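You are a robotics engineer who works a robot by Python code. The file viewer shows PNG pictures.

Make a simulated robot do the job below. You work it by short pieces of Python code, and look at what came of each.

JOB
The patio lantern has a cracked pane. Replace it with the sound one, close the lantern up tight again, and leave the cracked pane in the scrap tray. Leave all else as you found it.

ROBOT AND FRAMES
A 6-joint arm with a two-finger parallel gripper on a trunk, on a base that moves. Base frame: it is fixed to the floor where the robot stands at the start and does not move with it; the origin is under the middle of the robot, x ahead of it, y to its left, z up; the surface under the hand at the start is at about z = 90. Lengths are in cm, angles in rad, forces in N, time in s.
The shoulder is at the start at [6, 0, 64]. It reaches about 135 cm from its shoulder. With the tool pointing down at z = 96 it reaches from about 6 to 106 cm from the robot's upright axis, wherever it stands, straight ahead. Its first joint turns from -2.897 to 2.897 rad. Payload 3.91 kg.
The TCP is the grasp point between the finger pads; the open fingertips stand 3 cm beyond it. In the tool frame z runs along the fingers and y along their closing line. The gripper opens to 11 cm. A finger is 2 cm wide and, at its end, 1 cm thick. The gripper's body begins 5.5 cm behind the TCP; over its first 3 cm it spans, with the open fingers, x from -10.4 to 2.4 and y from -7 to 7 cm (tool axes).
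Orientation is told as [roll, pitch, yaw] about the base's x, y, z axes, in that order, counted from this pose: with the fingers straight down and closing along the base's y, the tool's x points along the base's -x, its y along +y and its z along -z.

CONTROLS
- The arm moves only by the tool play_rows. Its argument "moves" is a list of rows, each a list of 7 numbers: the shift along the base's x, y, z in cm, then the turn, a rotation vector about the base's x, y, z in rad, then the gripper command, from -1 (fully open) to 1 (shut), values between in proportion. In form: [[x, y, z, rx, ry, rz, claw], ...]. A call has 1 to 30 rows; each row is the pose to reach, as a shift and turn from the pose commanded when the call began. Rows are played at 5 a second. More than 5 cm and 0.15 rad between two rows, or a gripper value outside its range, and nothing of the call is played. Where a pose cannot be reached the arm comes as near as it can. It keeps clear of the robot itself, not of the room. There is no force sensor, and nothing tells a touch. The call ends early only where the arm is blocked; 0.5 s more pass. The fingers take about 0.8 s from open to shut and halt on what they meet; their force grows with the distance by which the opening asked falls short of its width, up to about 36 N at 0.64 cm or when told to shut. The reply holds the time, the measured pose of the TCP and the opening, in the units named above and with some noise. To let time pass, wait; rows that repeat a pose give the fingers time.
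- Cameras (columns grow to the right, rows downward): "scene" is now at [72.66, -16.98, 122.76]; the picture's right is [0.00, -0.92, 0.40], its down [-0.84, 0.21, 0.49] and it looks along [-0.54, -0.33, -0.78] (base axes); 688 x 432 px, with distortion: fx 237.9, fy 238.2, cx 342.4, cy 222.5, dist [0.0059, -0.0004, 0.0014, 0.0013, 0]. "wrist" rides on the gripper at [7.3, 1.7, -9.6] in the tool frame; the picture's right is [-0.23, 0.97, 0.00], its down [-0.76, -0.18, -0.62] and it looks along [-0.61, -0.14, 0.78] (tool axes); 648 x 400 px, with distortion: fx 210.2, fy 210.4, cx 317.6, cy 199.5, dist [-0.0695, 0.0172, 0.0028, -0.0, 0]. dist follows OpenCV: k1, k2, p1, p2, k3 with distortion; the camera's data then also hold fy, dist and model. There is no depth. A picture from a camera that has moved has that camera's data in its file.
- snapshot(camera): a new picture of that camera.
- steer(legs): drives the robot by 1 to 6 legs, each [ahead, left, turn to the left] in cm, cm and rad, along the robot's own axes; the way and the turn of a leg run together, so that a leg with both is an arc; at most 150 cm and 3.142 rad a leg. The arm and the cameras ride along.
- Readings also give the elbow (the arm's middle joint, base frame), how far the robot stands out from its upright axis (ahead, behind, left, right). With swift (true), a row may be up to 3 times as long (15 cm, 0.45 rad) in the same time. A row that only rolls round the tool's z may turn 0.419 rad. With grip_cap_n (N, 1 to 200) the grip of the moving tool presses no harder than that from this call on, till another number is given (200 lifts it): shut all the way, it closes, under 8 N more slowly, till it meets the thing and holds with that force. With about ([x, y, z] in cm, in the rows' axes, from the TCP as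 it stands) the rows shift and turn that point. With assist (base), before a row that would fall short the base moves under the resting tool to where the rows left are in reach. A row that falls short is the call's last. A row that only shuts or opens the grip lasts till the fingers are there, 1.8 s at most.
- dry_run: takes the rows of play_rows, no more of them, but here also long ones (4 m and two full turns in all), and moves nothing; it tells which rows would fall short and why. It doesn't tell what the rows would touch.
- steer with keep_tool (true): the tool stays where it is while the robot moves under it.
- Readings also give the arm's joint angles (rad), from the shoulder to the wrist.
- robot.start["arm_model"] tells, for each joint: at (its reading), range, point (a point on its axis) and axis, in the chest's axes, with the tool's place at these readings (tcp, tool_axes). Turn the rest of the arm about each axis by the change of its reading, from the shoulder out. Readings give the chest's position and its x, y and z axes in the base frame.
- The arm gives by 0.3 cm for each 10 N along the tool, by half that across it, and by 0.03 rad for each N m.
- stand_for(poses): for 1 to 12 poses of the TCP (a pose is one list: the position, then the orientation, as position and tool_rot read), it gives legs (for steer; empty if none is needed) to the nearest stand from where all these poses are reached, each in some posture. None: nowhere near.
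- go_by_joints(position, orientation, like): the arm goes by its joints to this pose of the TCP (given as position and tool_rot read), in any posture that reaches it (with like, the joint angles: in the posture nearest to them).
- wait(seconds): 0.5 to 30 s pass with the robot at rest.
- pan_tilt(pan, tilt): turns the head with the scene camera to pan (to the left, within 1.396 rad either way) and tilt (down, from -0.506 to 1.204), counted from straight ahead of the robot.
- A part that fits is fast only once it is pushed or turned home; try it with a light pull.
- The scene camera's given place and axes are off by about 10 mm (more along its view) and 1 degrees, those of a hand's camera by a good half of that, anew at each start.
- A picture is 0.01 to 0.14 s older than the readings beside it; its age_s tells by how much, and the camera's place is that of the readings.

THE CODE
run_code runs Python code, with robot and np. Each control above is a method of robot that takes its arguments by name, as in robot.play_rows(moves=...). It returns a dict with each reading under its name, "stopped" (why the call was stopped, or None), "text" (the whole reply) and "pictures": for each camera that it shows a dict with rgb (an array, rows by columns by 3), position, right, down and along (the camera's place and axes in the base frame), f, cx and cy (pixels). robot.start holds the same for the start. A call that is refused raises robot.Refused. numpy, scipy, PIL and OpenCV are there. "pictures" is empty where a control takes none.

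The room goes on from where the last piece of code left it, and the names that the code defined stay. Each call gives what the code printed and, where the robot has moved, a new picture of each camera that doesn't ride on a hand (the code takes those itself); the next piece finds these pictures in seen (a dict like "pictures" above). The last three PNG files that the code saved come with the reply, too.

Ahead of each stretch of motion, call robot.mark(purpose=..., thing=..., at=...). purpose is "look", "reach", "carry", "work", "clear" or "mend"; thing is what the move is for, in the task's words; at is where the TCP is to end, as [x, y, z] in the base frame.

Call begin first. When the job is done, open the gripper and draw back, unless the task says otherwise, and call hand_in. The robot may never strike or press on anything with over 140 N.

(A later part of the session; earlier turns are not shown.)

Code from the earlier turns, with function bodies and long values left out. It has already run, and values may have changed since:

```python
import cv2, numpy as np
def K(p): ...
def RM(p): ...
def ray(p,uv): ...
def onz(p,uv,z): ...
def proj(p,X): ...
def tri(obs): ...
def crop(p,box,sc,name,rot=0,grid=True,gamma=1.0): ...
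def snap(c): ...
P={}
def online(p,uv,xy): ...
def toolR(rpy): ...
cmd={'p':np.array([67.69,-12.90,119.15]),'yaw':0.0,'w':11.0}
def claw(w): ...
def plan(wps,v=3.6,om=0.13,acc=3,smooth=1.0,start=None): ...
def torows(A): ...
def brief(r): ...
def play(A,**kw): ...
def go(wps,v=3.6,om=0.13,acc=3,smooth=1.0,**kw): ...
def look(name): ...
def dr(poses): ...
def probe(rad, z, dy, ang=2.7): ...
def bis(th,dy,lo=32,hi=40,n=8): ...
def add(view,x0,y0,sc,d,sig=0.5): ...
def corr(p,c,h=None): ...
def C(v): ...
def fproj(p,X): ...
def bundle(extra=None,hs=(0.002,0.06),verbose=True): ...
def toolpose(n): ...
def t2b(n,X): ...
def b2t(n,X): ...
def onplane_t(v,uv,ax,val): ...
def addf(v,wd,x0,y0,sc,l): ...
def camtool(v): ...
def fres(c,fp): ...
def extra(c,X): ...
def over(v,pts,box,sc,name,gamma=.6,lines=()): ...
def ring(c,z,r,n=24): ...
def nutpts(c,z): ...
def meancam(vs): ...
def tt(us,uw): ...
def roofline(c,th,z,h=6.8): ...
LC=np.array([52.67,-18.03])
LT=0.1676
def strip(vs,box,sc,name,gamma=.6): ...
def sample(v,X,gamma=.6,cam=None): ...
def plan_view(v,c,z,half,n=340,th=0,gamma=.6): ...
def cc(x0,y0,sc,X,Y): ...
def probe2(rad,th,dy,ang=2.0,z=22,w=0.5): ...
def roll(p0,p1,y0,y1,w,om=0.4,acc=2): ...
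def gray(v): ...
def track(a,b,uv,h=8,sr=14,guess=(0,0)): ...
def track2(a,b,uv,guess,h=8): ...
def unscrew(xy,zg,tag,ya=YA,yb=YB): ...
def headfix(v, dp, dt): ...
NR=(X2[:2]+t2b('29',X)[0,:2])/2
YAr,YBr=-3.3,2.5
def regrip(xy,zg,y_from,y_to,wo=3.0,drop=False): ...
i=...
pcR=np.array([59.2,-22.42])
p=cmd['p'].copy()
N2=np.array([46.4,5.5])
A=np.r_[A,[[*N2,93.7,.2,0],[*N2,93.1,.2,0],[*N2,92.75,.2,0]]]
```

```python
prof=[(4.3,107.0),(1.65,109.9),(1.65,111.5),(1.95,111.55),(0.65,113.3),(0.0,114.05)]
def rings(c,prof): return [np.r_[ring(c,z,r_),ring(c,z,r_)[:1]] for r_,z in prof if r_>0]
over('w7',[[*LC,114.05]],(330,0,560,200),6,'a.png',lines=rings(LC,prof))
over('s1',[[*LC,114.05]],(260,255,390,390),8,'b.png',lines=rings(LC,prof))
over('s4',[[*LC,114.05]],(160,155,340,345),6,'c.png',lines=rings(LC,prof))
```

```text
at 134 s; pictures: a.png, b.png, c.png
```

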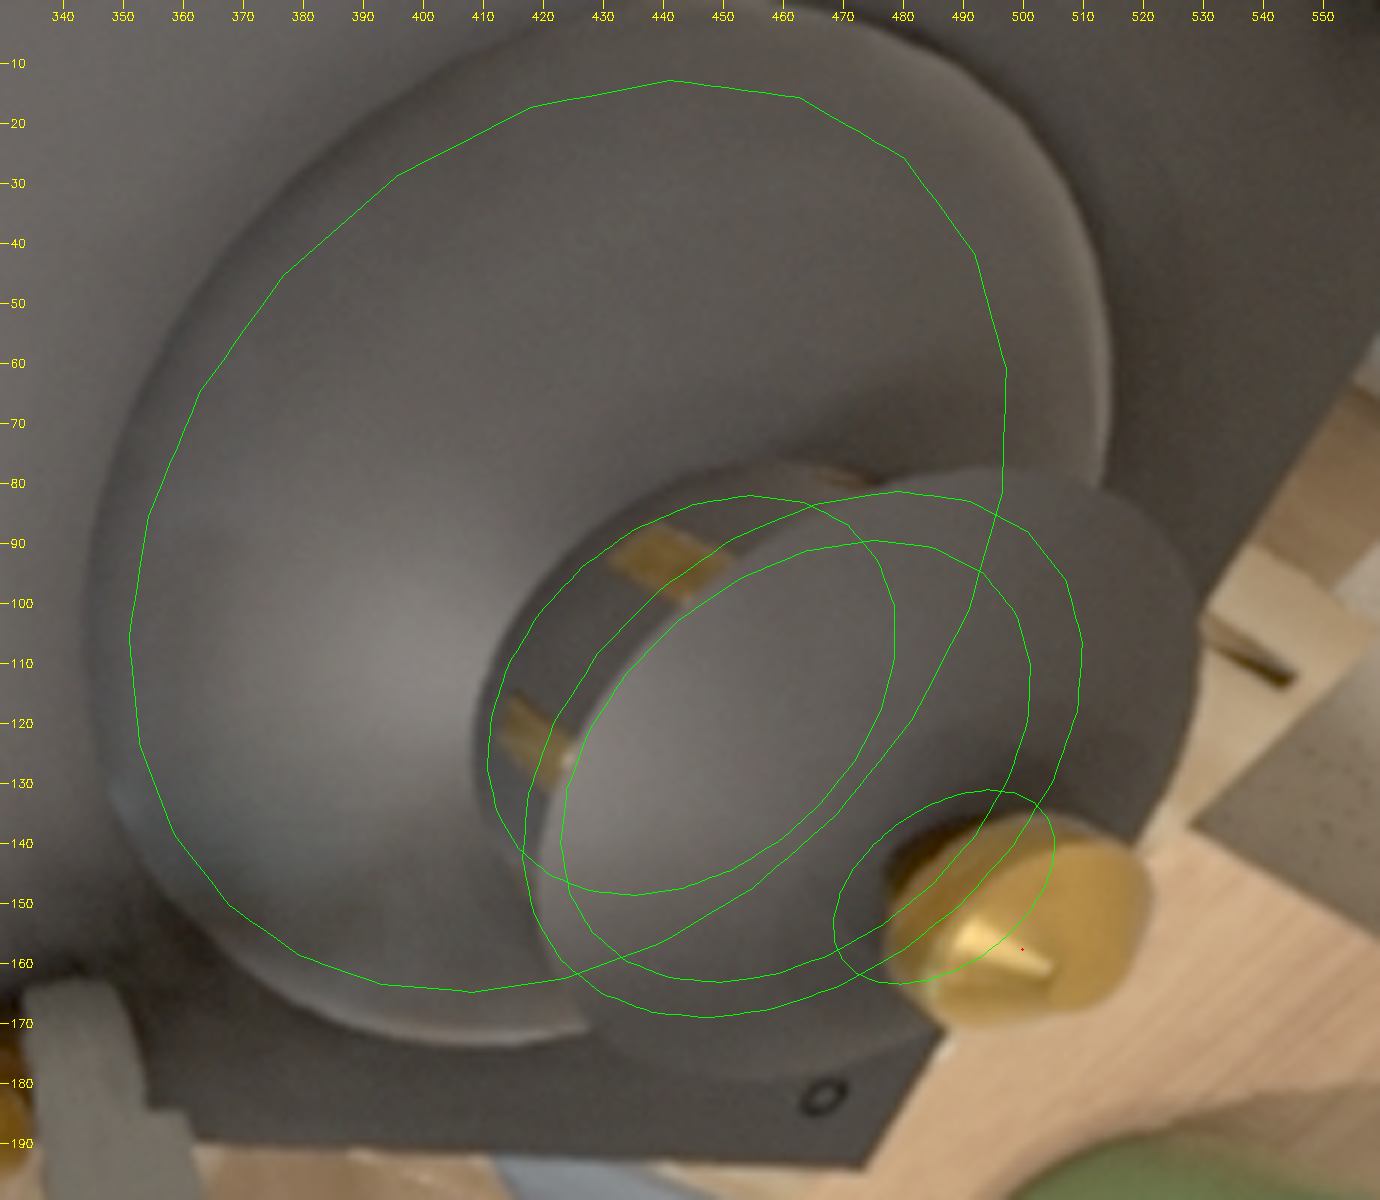

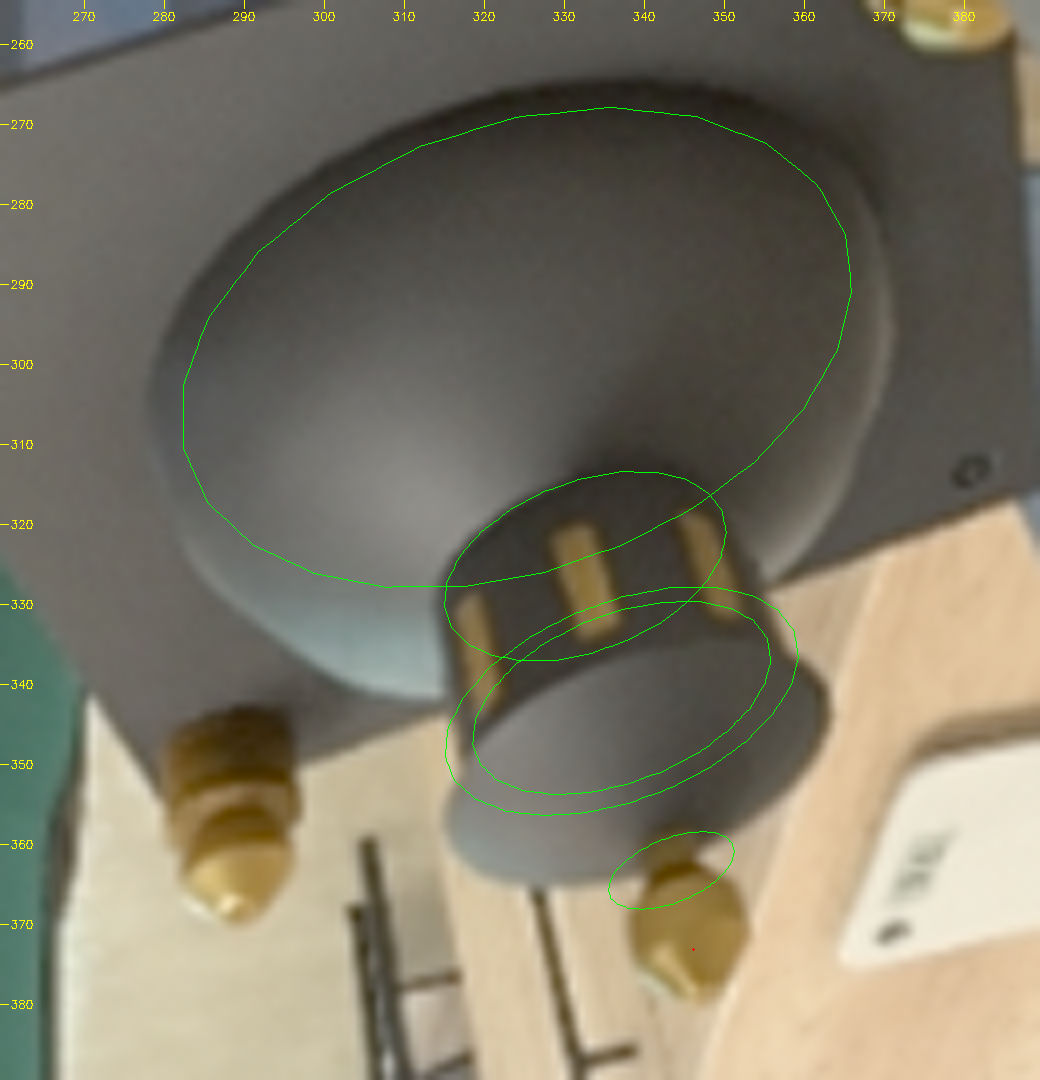

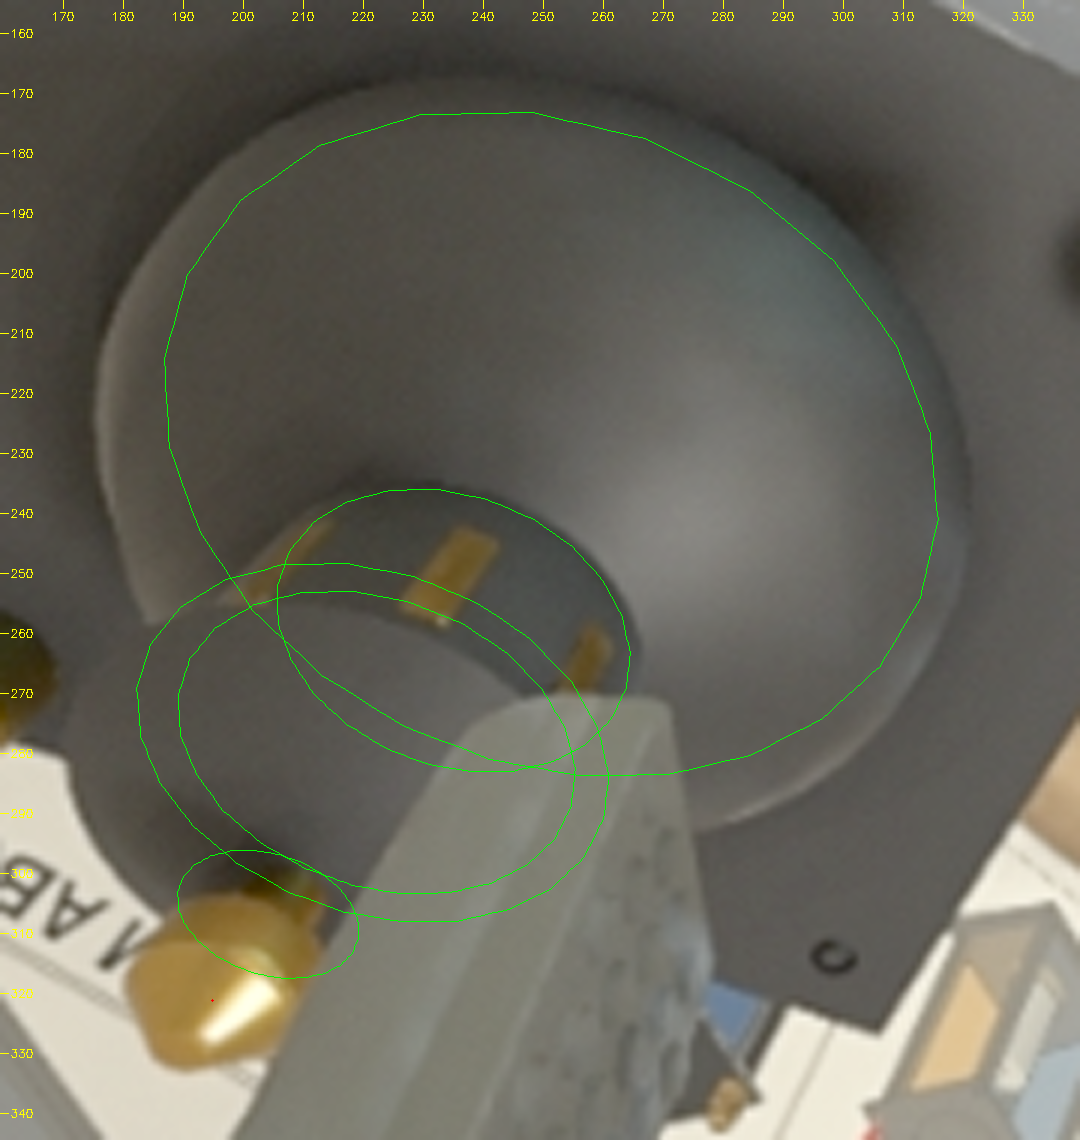

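```python
robot.mark(purpose='clear',thing='rear roof nut',at=[*N2,97])
r=play([[*N2,93.0,0.2,0],[*N2,93.05,0.2,3.2],[*N2,94.2,0.2,3.4],[*N2,96.5,0.2,3.4]])
look('37')
LC=np.array([52.66,-17.88]);YD=-0.61
robot.mark(purpose='reach',thing='lantern roof',at=[*LC,113.6])
r=go([(47,4,108,0.1,4.5),(50.5,-8,119,-0.35,6.2),(*(LC+[.1,0]),118.5,YD,6.5)])
look('38');print(toolpose('38')[0])
prof=[(4.7,107.0),(2.05,112.2),(0.65,113.9)]
over('s38',[[*LC,114.5]],(80,0,620,400),2,'a.png',lines=rings(LC,prof)+[roofline(LC,0.18,107.0)])
over('w38',[[*LC,114.5]],(150,0,500,240),4,'b.png',lines=rings(LC,prof)+[roofline(LC,0.18,107.0)])
crop(P['s37'],(270,180,600,330),4,'c.png')
```

```text
{'stopped': None, 'time': 135.8, 'position': [46.17, 5.55, 96.64], 'tool_rot': [0.001, 0.002, 0.198], 'gripper_width': 3.46, 'joint angles': [-0.136, -0.323, 0.0, 2.059, 0.0, 1.405, -0.061], "joints allow a turn about the tool's z of": [2.967, -2.793], 'head pan, tilt': [0.0, 0.468]}
{'stopped': None, 'time': 138.9, 'position': [52.59, -17.88, 118.52], 'tool_rot': [0.001, 0.0, -0.609], 'gripper_width': 6.5, 'joint angles': [0.37, -0.127, 0.0, 1.491, 0.002, 1.777, 0.241], "joints allow a turn about the tool's z of": [2.618, -2.967], 'head pan, tilt': [0.0, 0.468]}
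[ 52.61  -17.992 118.48 ]
at 139 s; pictures: scene, a.png, b.png, c.png
```

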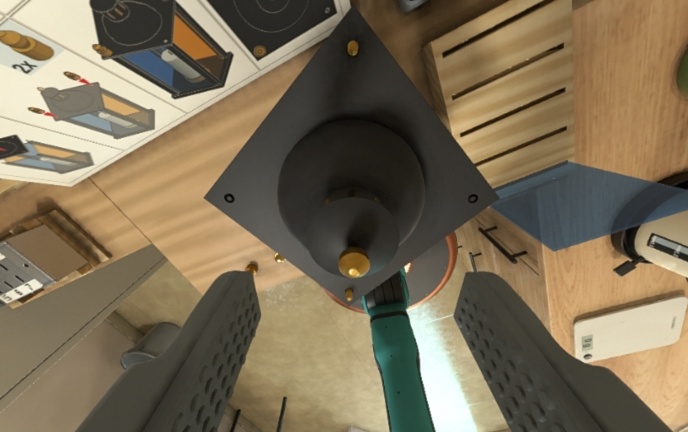

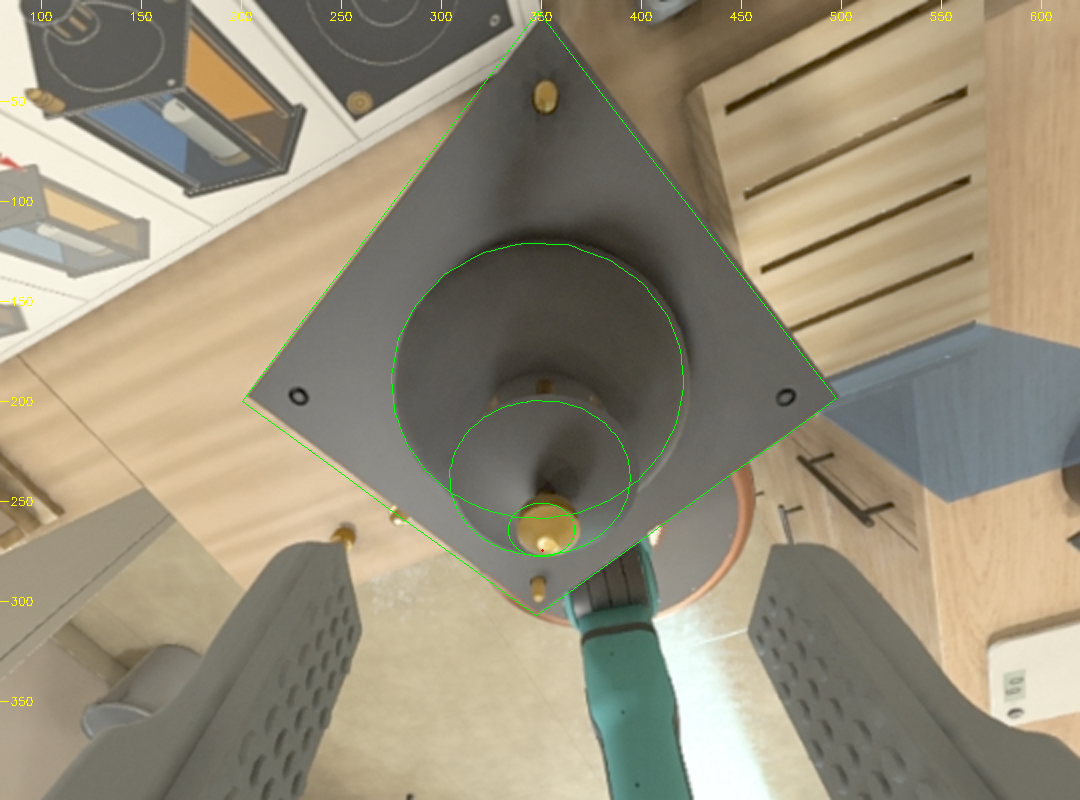

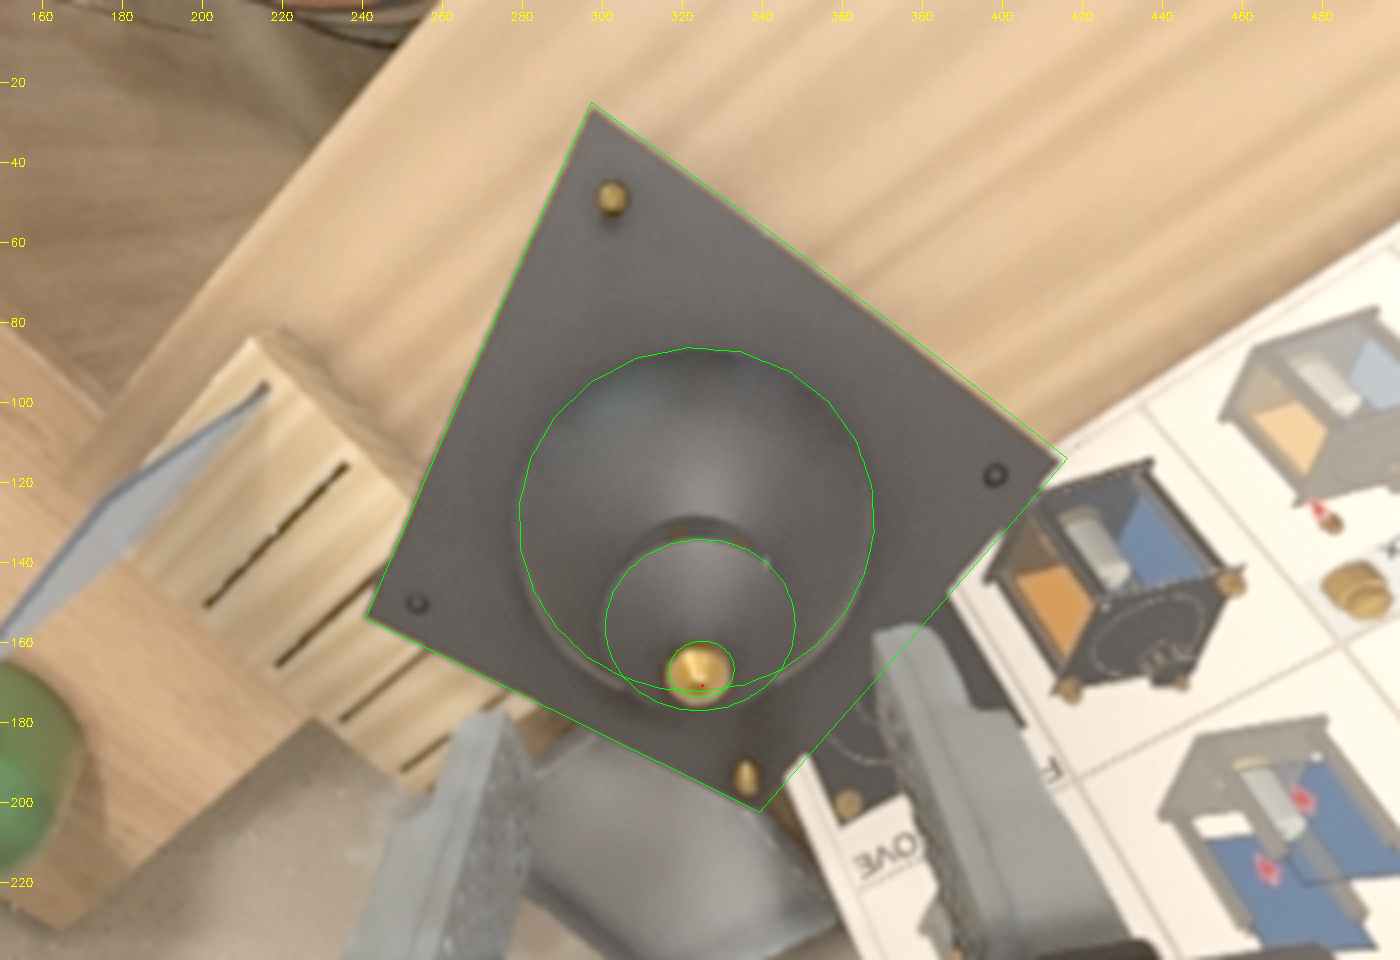

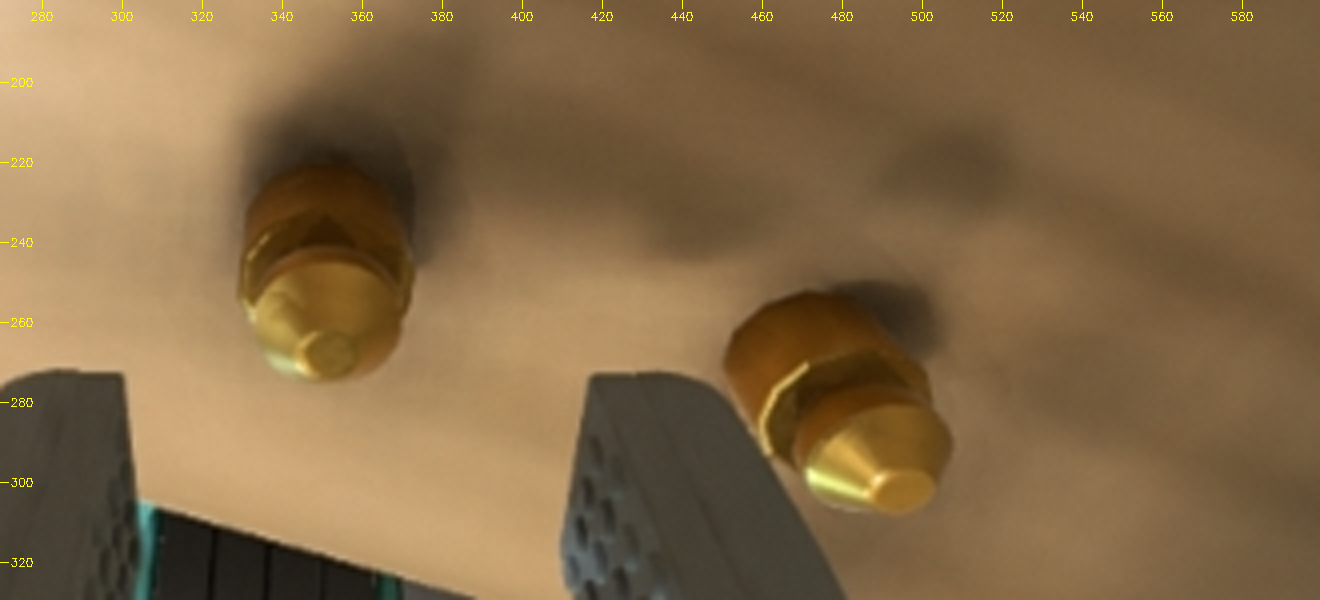

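```python
def ring_c(v,uv,h=5):
    # centre of a dark ring / blob by darkness-weighted mean
    g=gray(v);u=np.array(uv,float)
    for i in range(4):
        T=cv2.getRectSubPix(g,(2*h+1,2*h+1),tuple(u));yy,xx=np.mgrid[-h:h+1,-h:h+1];m=(xx**2+yy**2)<=h*h
        bg=np.median(T[m&((xx**2+yy**2)>=(h-1.2)**2)]);wt=np.clip(bg-T-2,0,None)*m;u=u+[(wt*xx).sum()/wt.sum(),(wt*yy).sum()/wt.sum()]
    return u
a=ring_c('w38',cc(150,0,4,995,476));b=ring_c('w38',cc(150,0,4,417,603));c=ring_c('s38',(228.6,197.6),8);d=ring_c('s38',(472.6,198),8)
print(a,b,c,d)
for z in (107.0,107.2):
    A_,B_=onz(C('w38'),a,z),onz(C('w38'),b,z);C_,D_=onz(C('s38'),c,z),onz(C('s38'),d,z)
    print(z,A_,B_,(A_+B_)/2,np.linalg.norm(A_-B_),np.arctan2(*(A_-B_)[[1,0]])-np.pi/4,'|',(C_+D_)/2,np.linalg.norm(C_-D_),np.arctan2(*(C_-D_)[[1,0]])-np.pi/4)
print(tri([(C('w38'),a),(C('s38'),c)]),tri([(C('w38'),b),(C('s38'),d)]))
X=np.array([tt(c,a)[0],tt(d,b)[0]]);print(X,X.mean(0))
```

```text
[398.403 118.597] [254.004 150.787] [228.857 197.557] [472.769 197.894]
107.0 [ 57.173 -11.492 107.   ] [ 48.121 -24.445 107.   ] [ 52.647 -17.969 107.   ] 15.802545289652015 0.17545723579727046 | [ 52.652 -18.065 107.   ] 15.73789140282347 0.1738061345787839
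107.2 [ 57.075 -11.496 107.2  ] [ 48.107 -24.329 107.2  ] [ 52.591 -17.912 107.2  ] 15.656029807190029 0.17545723579727013 | [ 52.719 -18.105 107.2  ] 15.519457619066001 0.17380613457878402
(array([ 57.195, -11.513, 106.881]), [0.04, 0.04]) (array([ 48.116, -24.499, 106.949]), [0.02, 0.02])
[[-0.075  7.953 11.657]
 [-0.056 -7.931 11.593]] [-0.065  0.011 11.625]
at 139 s; pictures: none, as the robot has not moved
```

```python
LC=np.array([52.65,-17.97]);LT=0.175
pr=cmd['p'][:2]+[0.05,-0.03]
A=plan([(*pr,113.45,YD,5.4)],v=2,acc=2)
r=play(np.r_[A,[[*pr,113.45,YD,0],[*pr,113.45,YD,0]]])
look('39');print(toolpose('39')[0])
crop(P['s39'],(100,0,600,432),2,'a.png',gamma=.6);crop(P['w39'],(190,0,470,250),4,'b.png',gamma=.6)
```

```text
{'stopped': None, 'time': 140.7, 'position': [52.48, -17.81, 113.54], 'tool_rot': [0.001, 0.002, -0.61], 'gripper_width': 4.08, 'joint angles': [0.365, -0.147, 0.0, 1.604, 0.0, 1.688, 0.244], "joints allow a turn about the tool's z of": [2.618, -3.142], 'head pan, tilt': [0.0, 0.468]}
[ 52.597 -17.782 113.491]
at 141 s; pictures: scene, a.png, b.png
```

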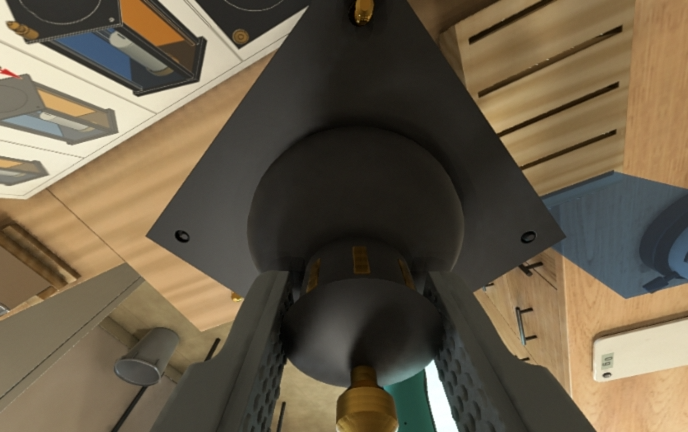

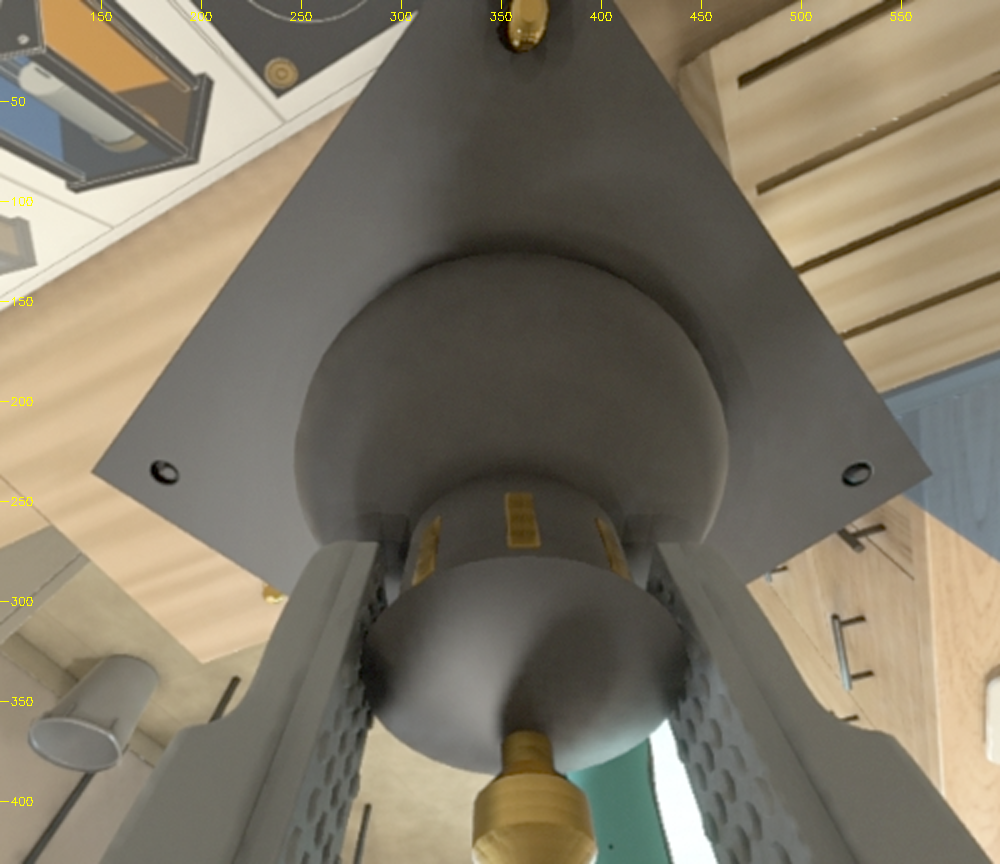

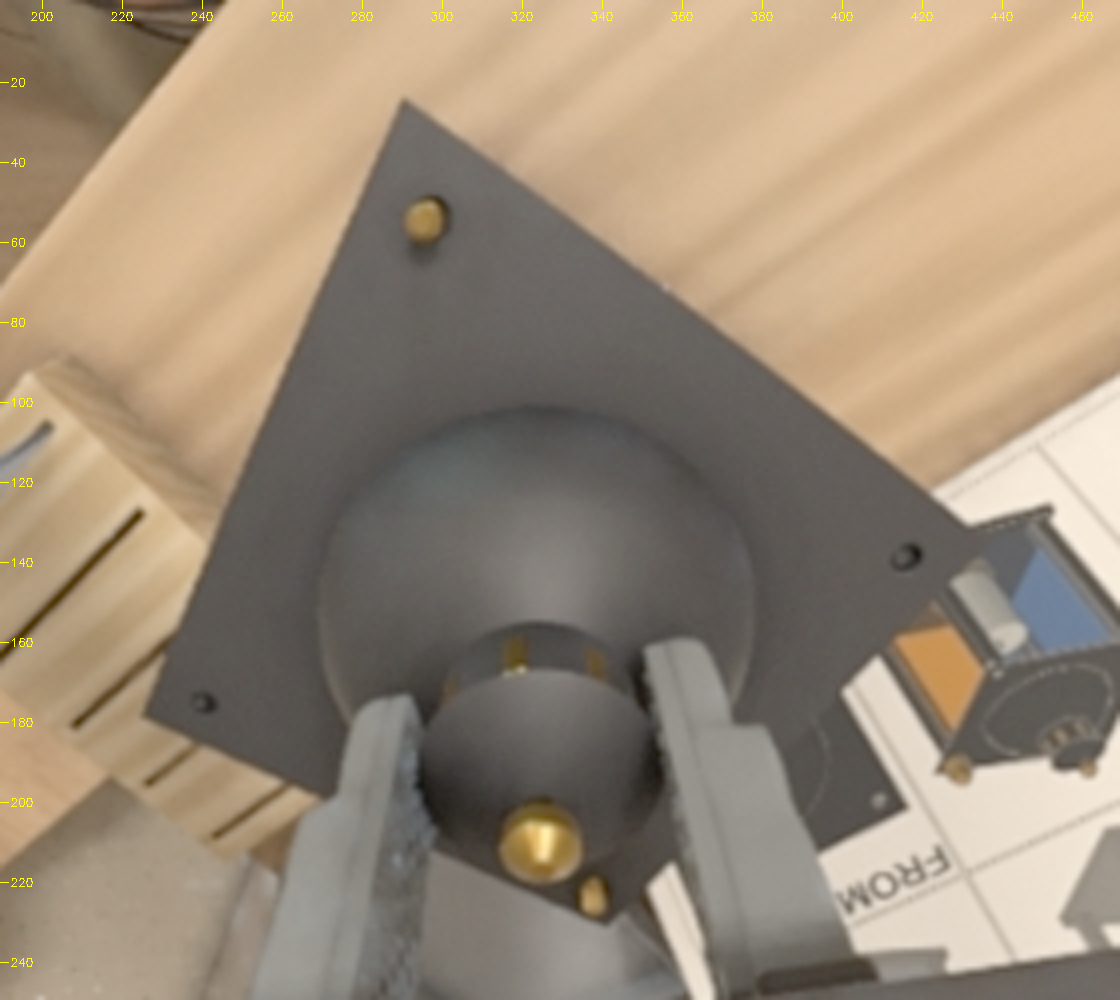

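```python
robot.mark(purpose='carry',thing='lantern roof',at=[57,3.5,96.8])
p=cmd['p'].copy()
r=play([[*(p+[0,0,z]),YD,0] for z in (.3,.7,1.2,1.9,2.5)])
look('40');print(toolpose('40')[0])
crop(P['s40'],(100,0,600,432),2,'a.png',gamma=.6);crop(P['w40'],(190,0,470,250),4,'b.png',gamma=.6)
```

```text
{'stopped': None, 'time': 142.2, 'position': [52.66, -17.85, 116.09], 'tool_rot': [-0.001, 0.003, -0.61], 'gripper_width': 4.08, 'joint angles': [0.367, -0.136, 0.0, 1.546, 0.0, 1.735, 0.243], "joints allow a turn about the tool's z of": [2.618, -3.142], 'head pan, tilt': [0.0, 0.468]}
[ 52.733 -17.808 116.047]
at 142 s; pictures: scene, a.png, b.png
```

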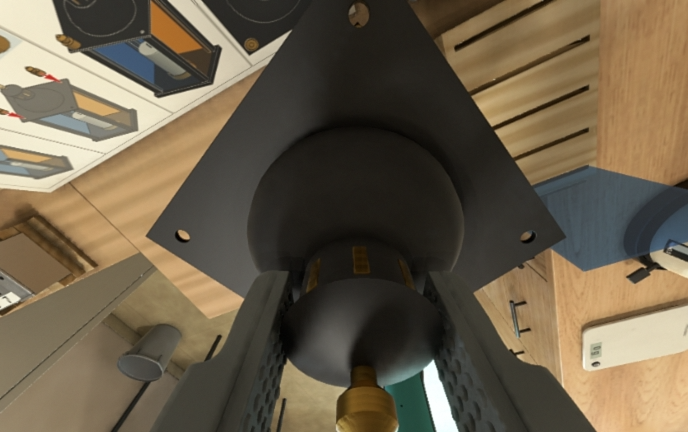

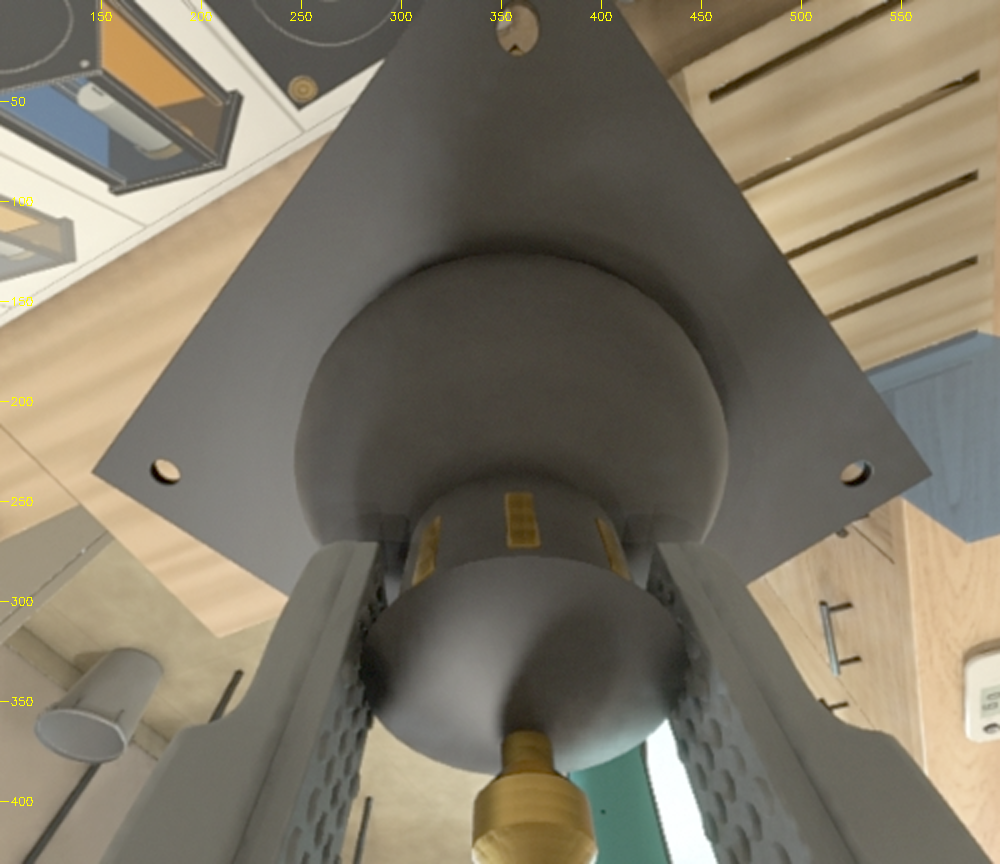

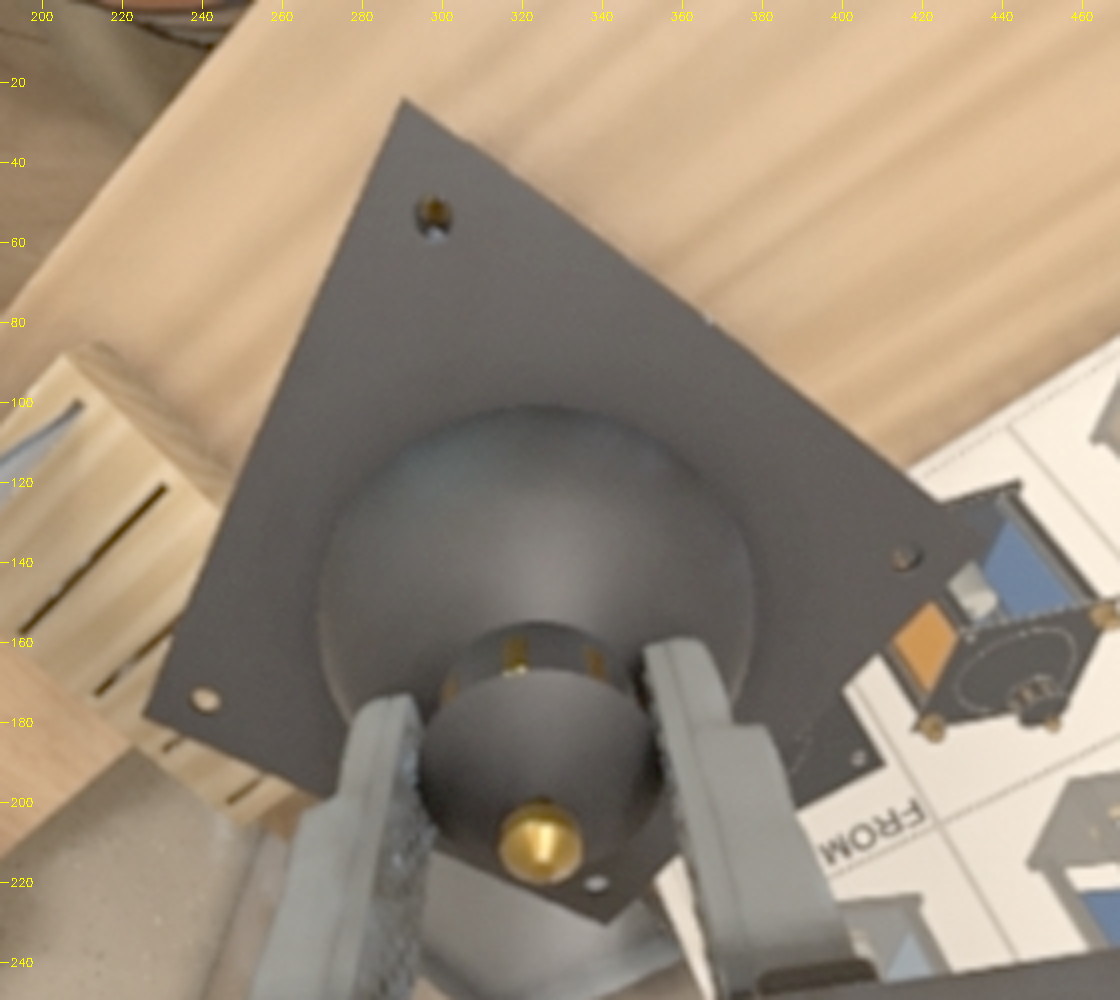

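```python
RP=np.array([57.0,3.5])
A=plan([(54.5,-8,117,YD,0),(56.6,1.5,115.5,YD,0),(*RP,110,YD,0),(*RP,98.3,YD,0)],v=3.2)
A=np.r_[A,[[*RP,z,YD,0] for z in (97.6,97.1,96.7,96.35)]]
r=play(A);look('41');print(toolpose('41')[0])
crop(P['s41'],(0,0,688,432),2,'a.png',gamma=.7);crop(P['w41'],(100,0,560,280),3,'b.png',gamma=.7)
```

```text
{'stopped': None, 'time': 146.0, 'position': [56.78, 3.63, 96.79], 'tool_rot': [-0.001, 0.002, -0.61], 'gripper_width': 4.08, 'joint angles': [-0.07, -0.141, 0.0, 1.904, 0.002, 1.381, 0.679], "joints allow a turn about the tool's z of": [2.269, -3.665], 'head pan, tilt': [0.0, 0.468]}
[56.917  3.644 96.798]
at 146 s; pictures: scene, a.png, b.png
```

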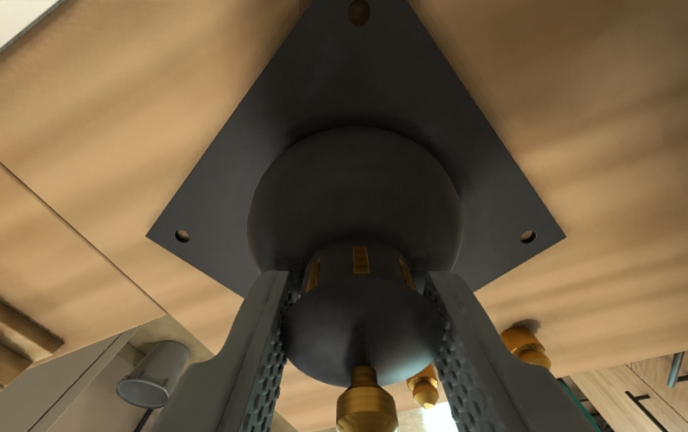

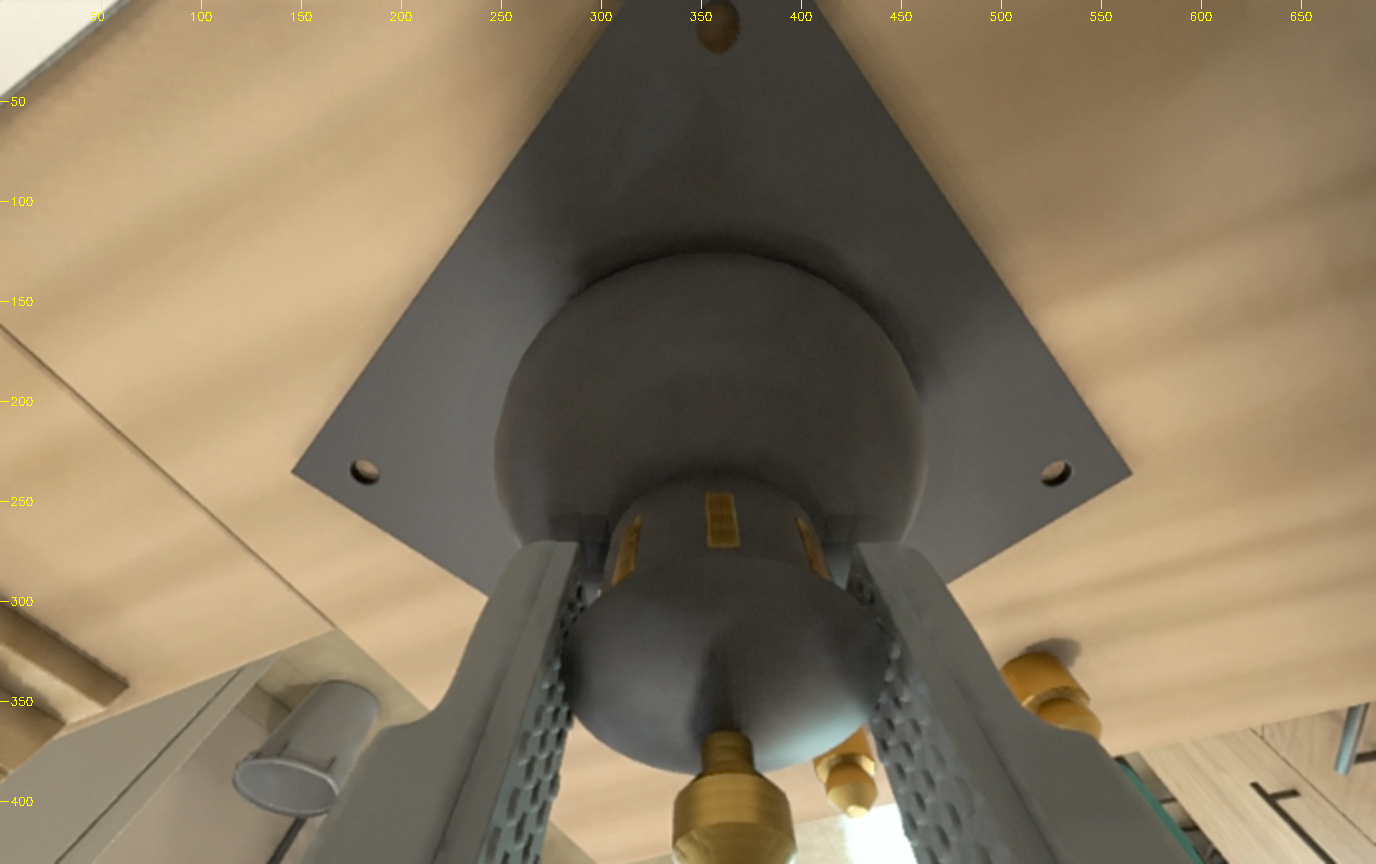

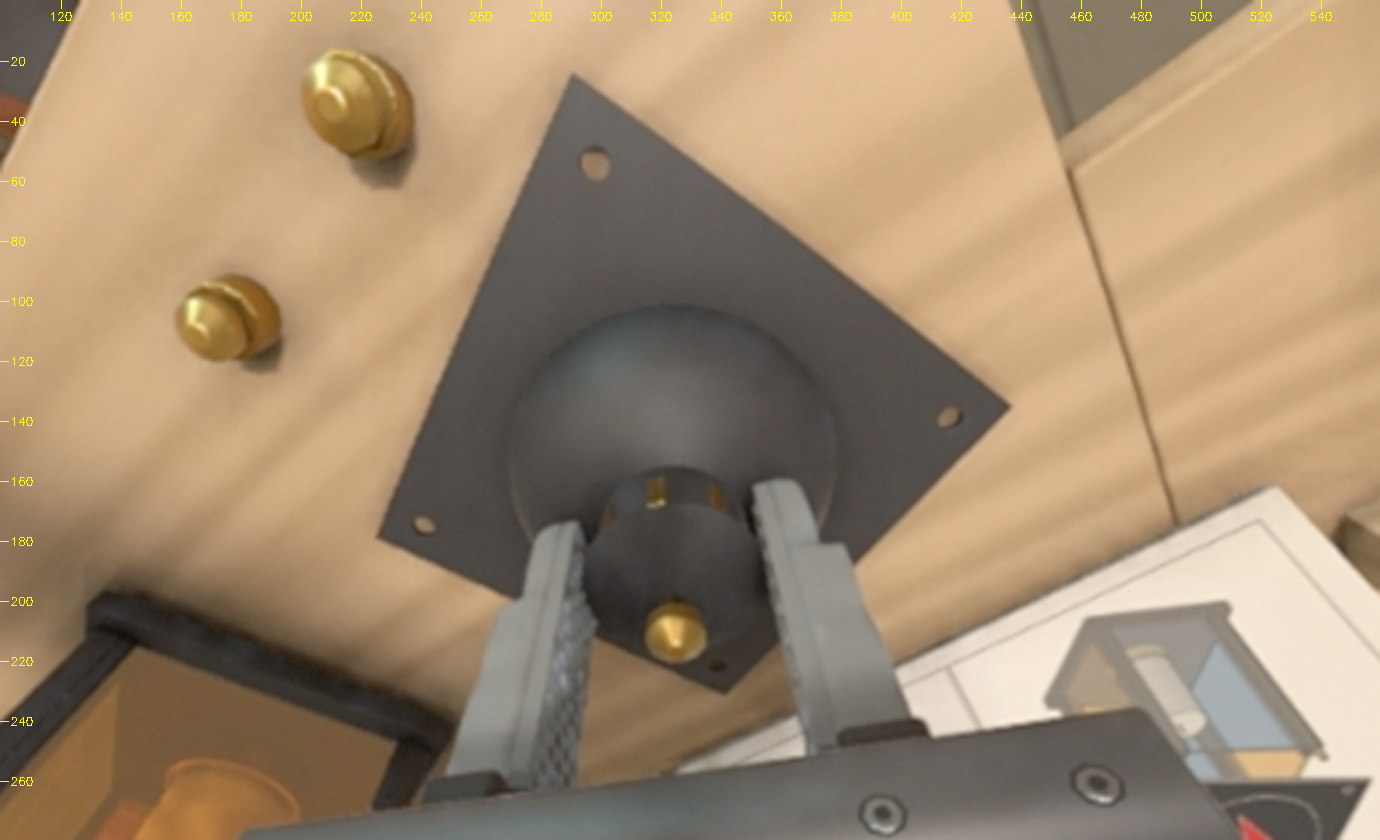

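```python
crop(P['s29'],(110,0,310,320),4,'a.png',gamma=.7)
crop(P['s1'],(360,0,560,200),5,'b.png',gamma=.7)
crop(P['w31'],(350,0,648,260),4,'c.png',gamma=.7)
```

```text
at 146 s; pictures: a.png, b.png, c.png
```

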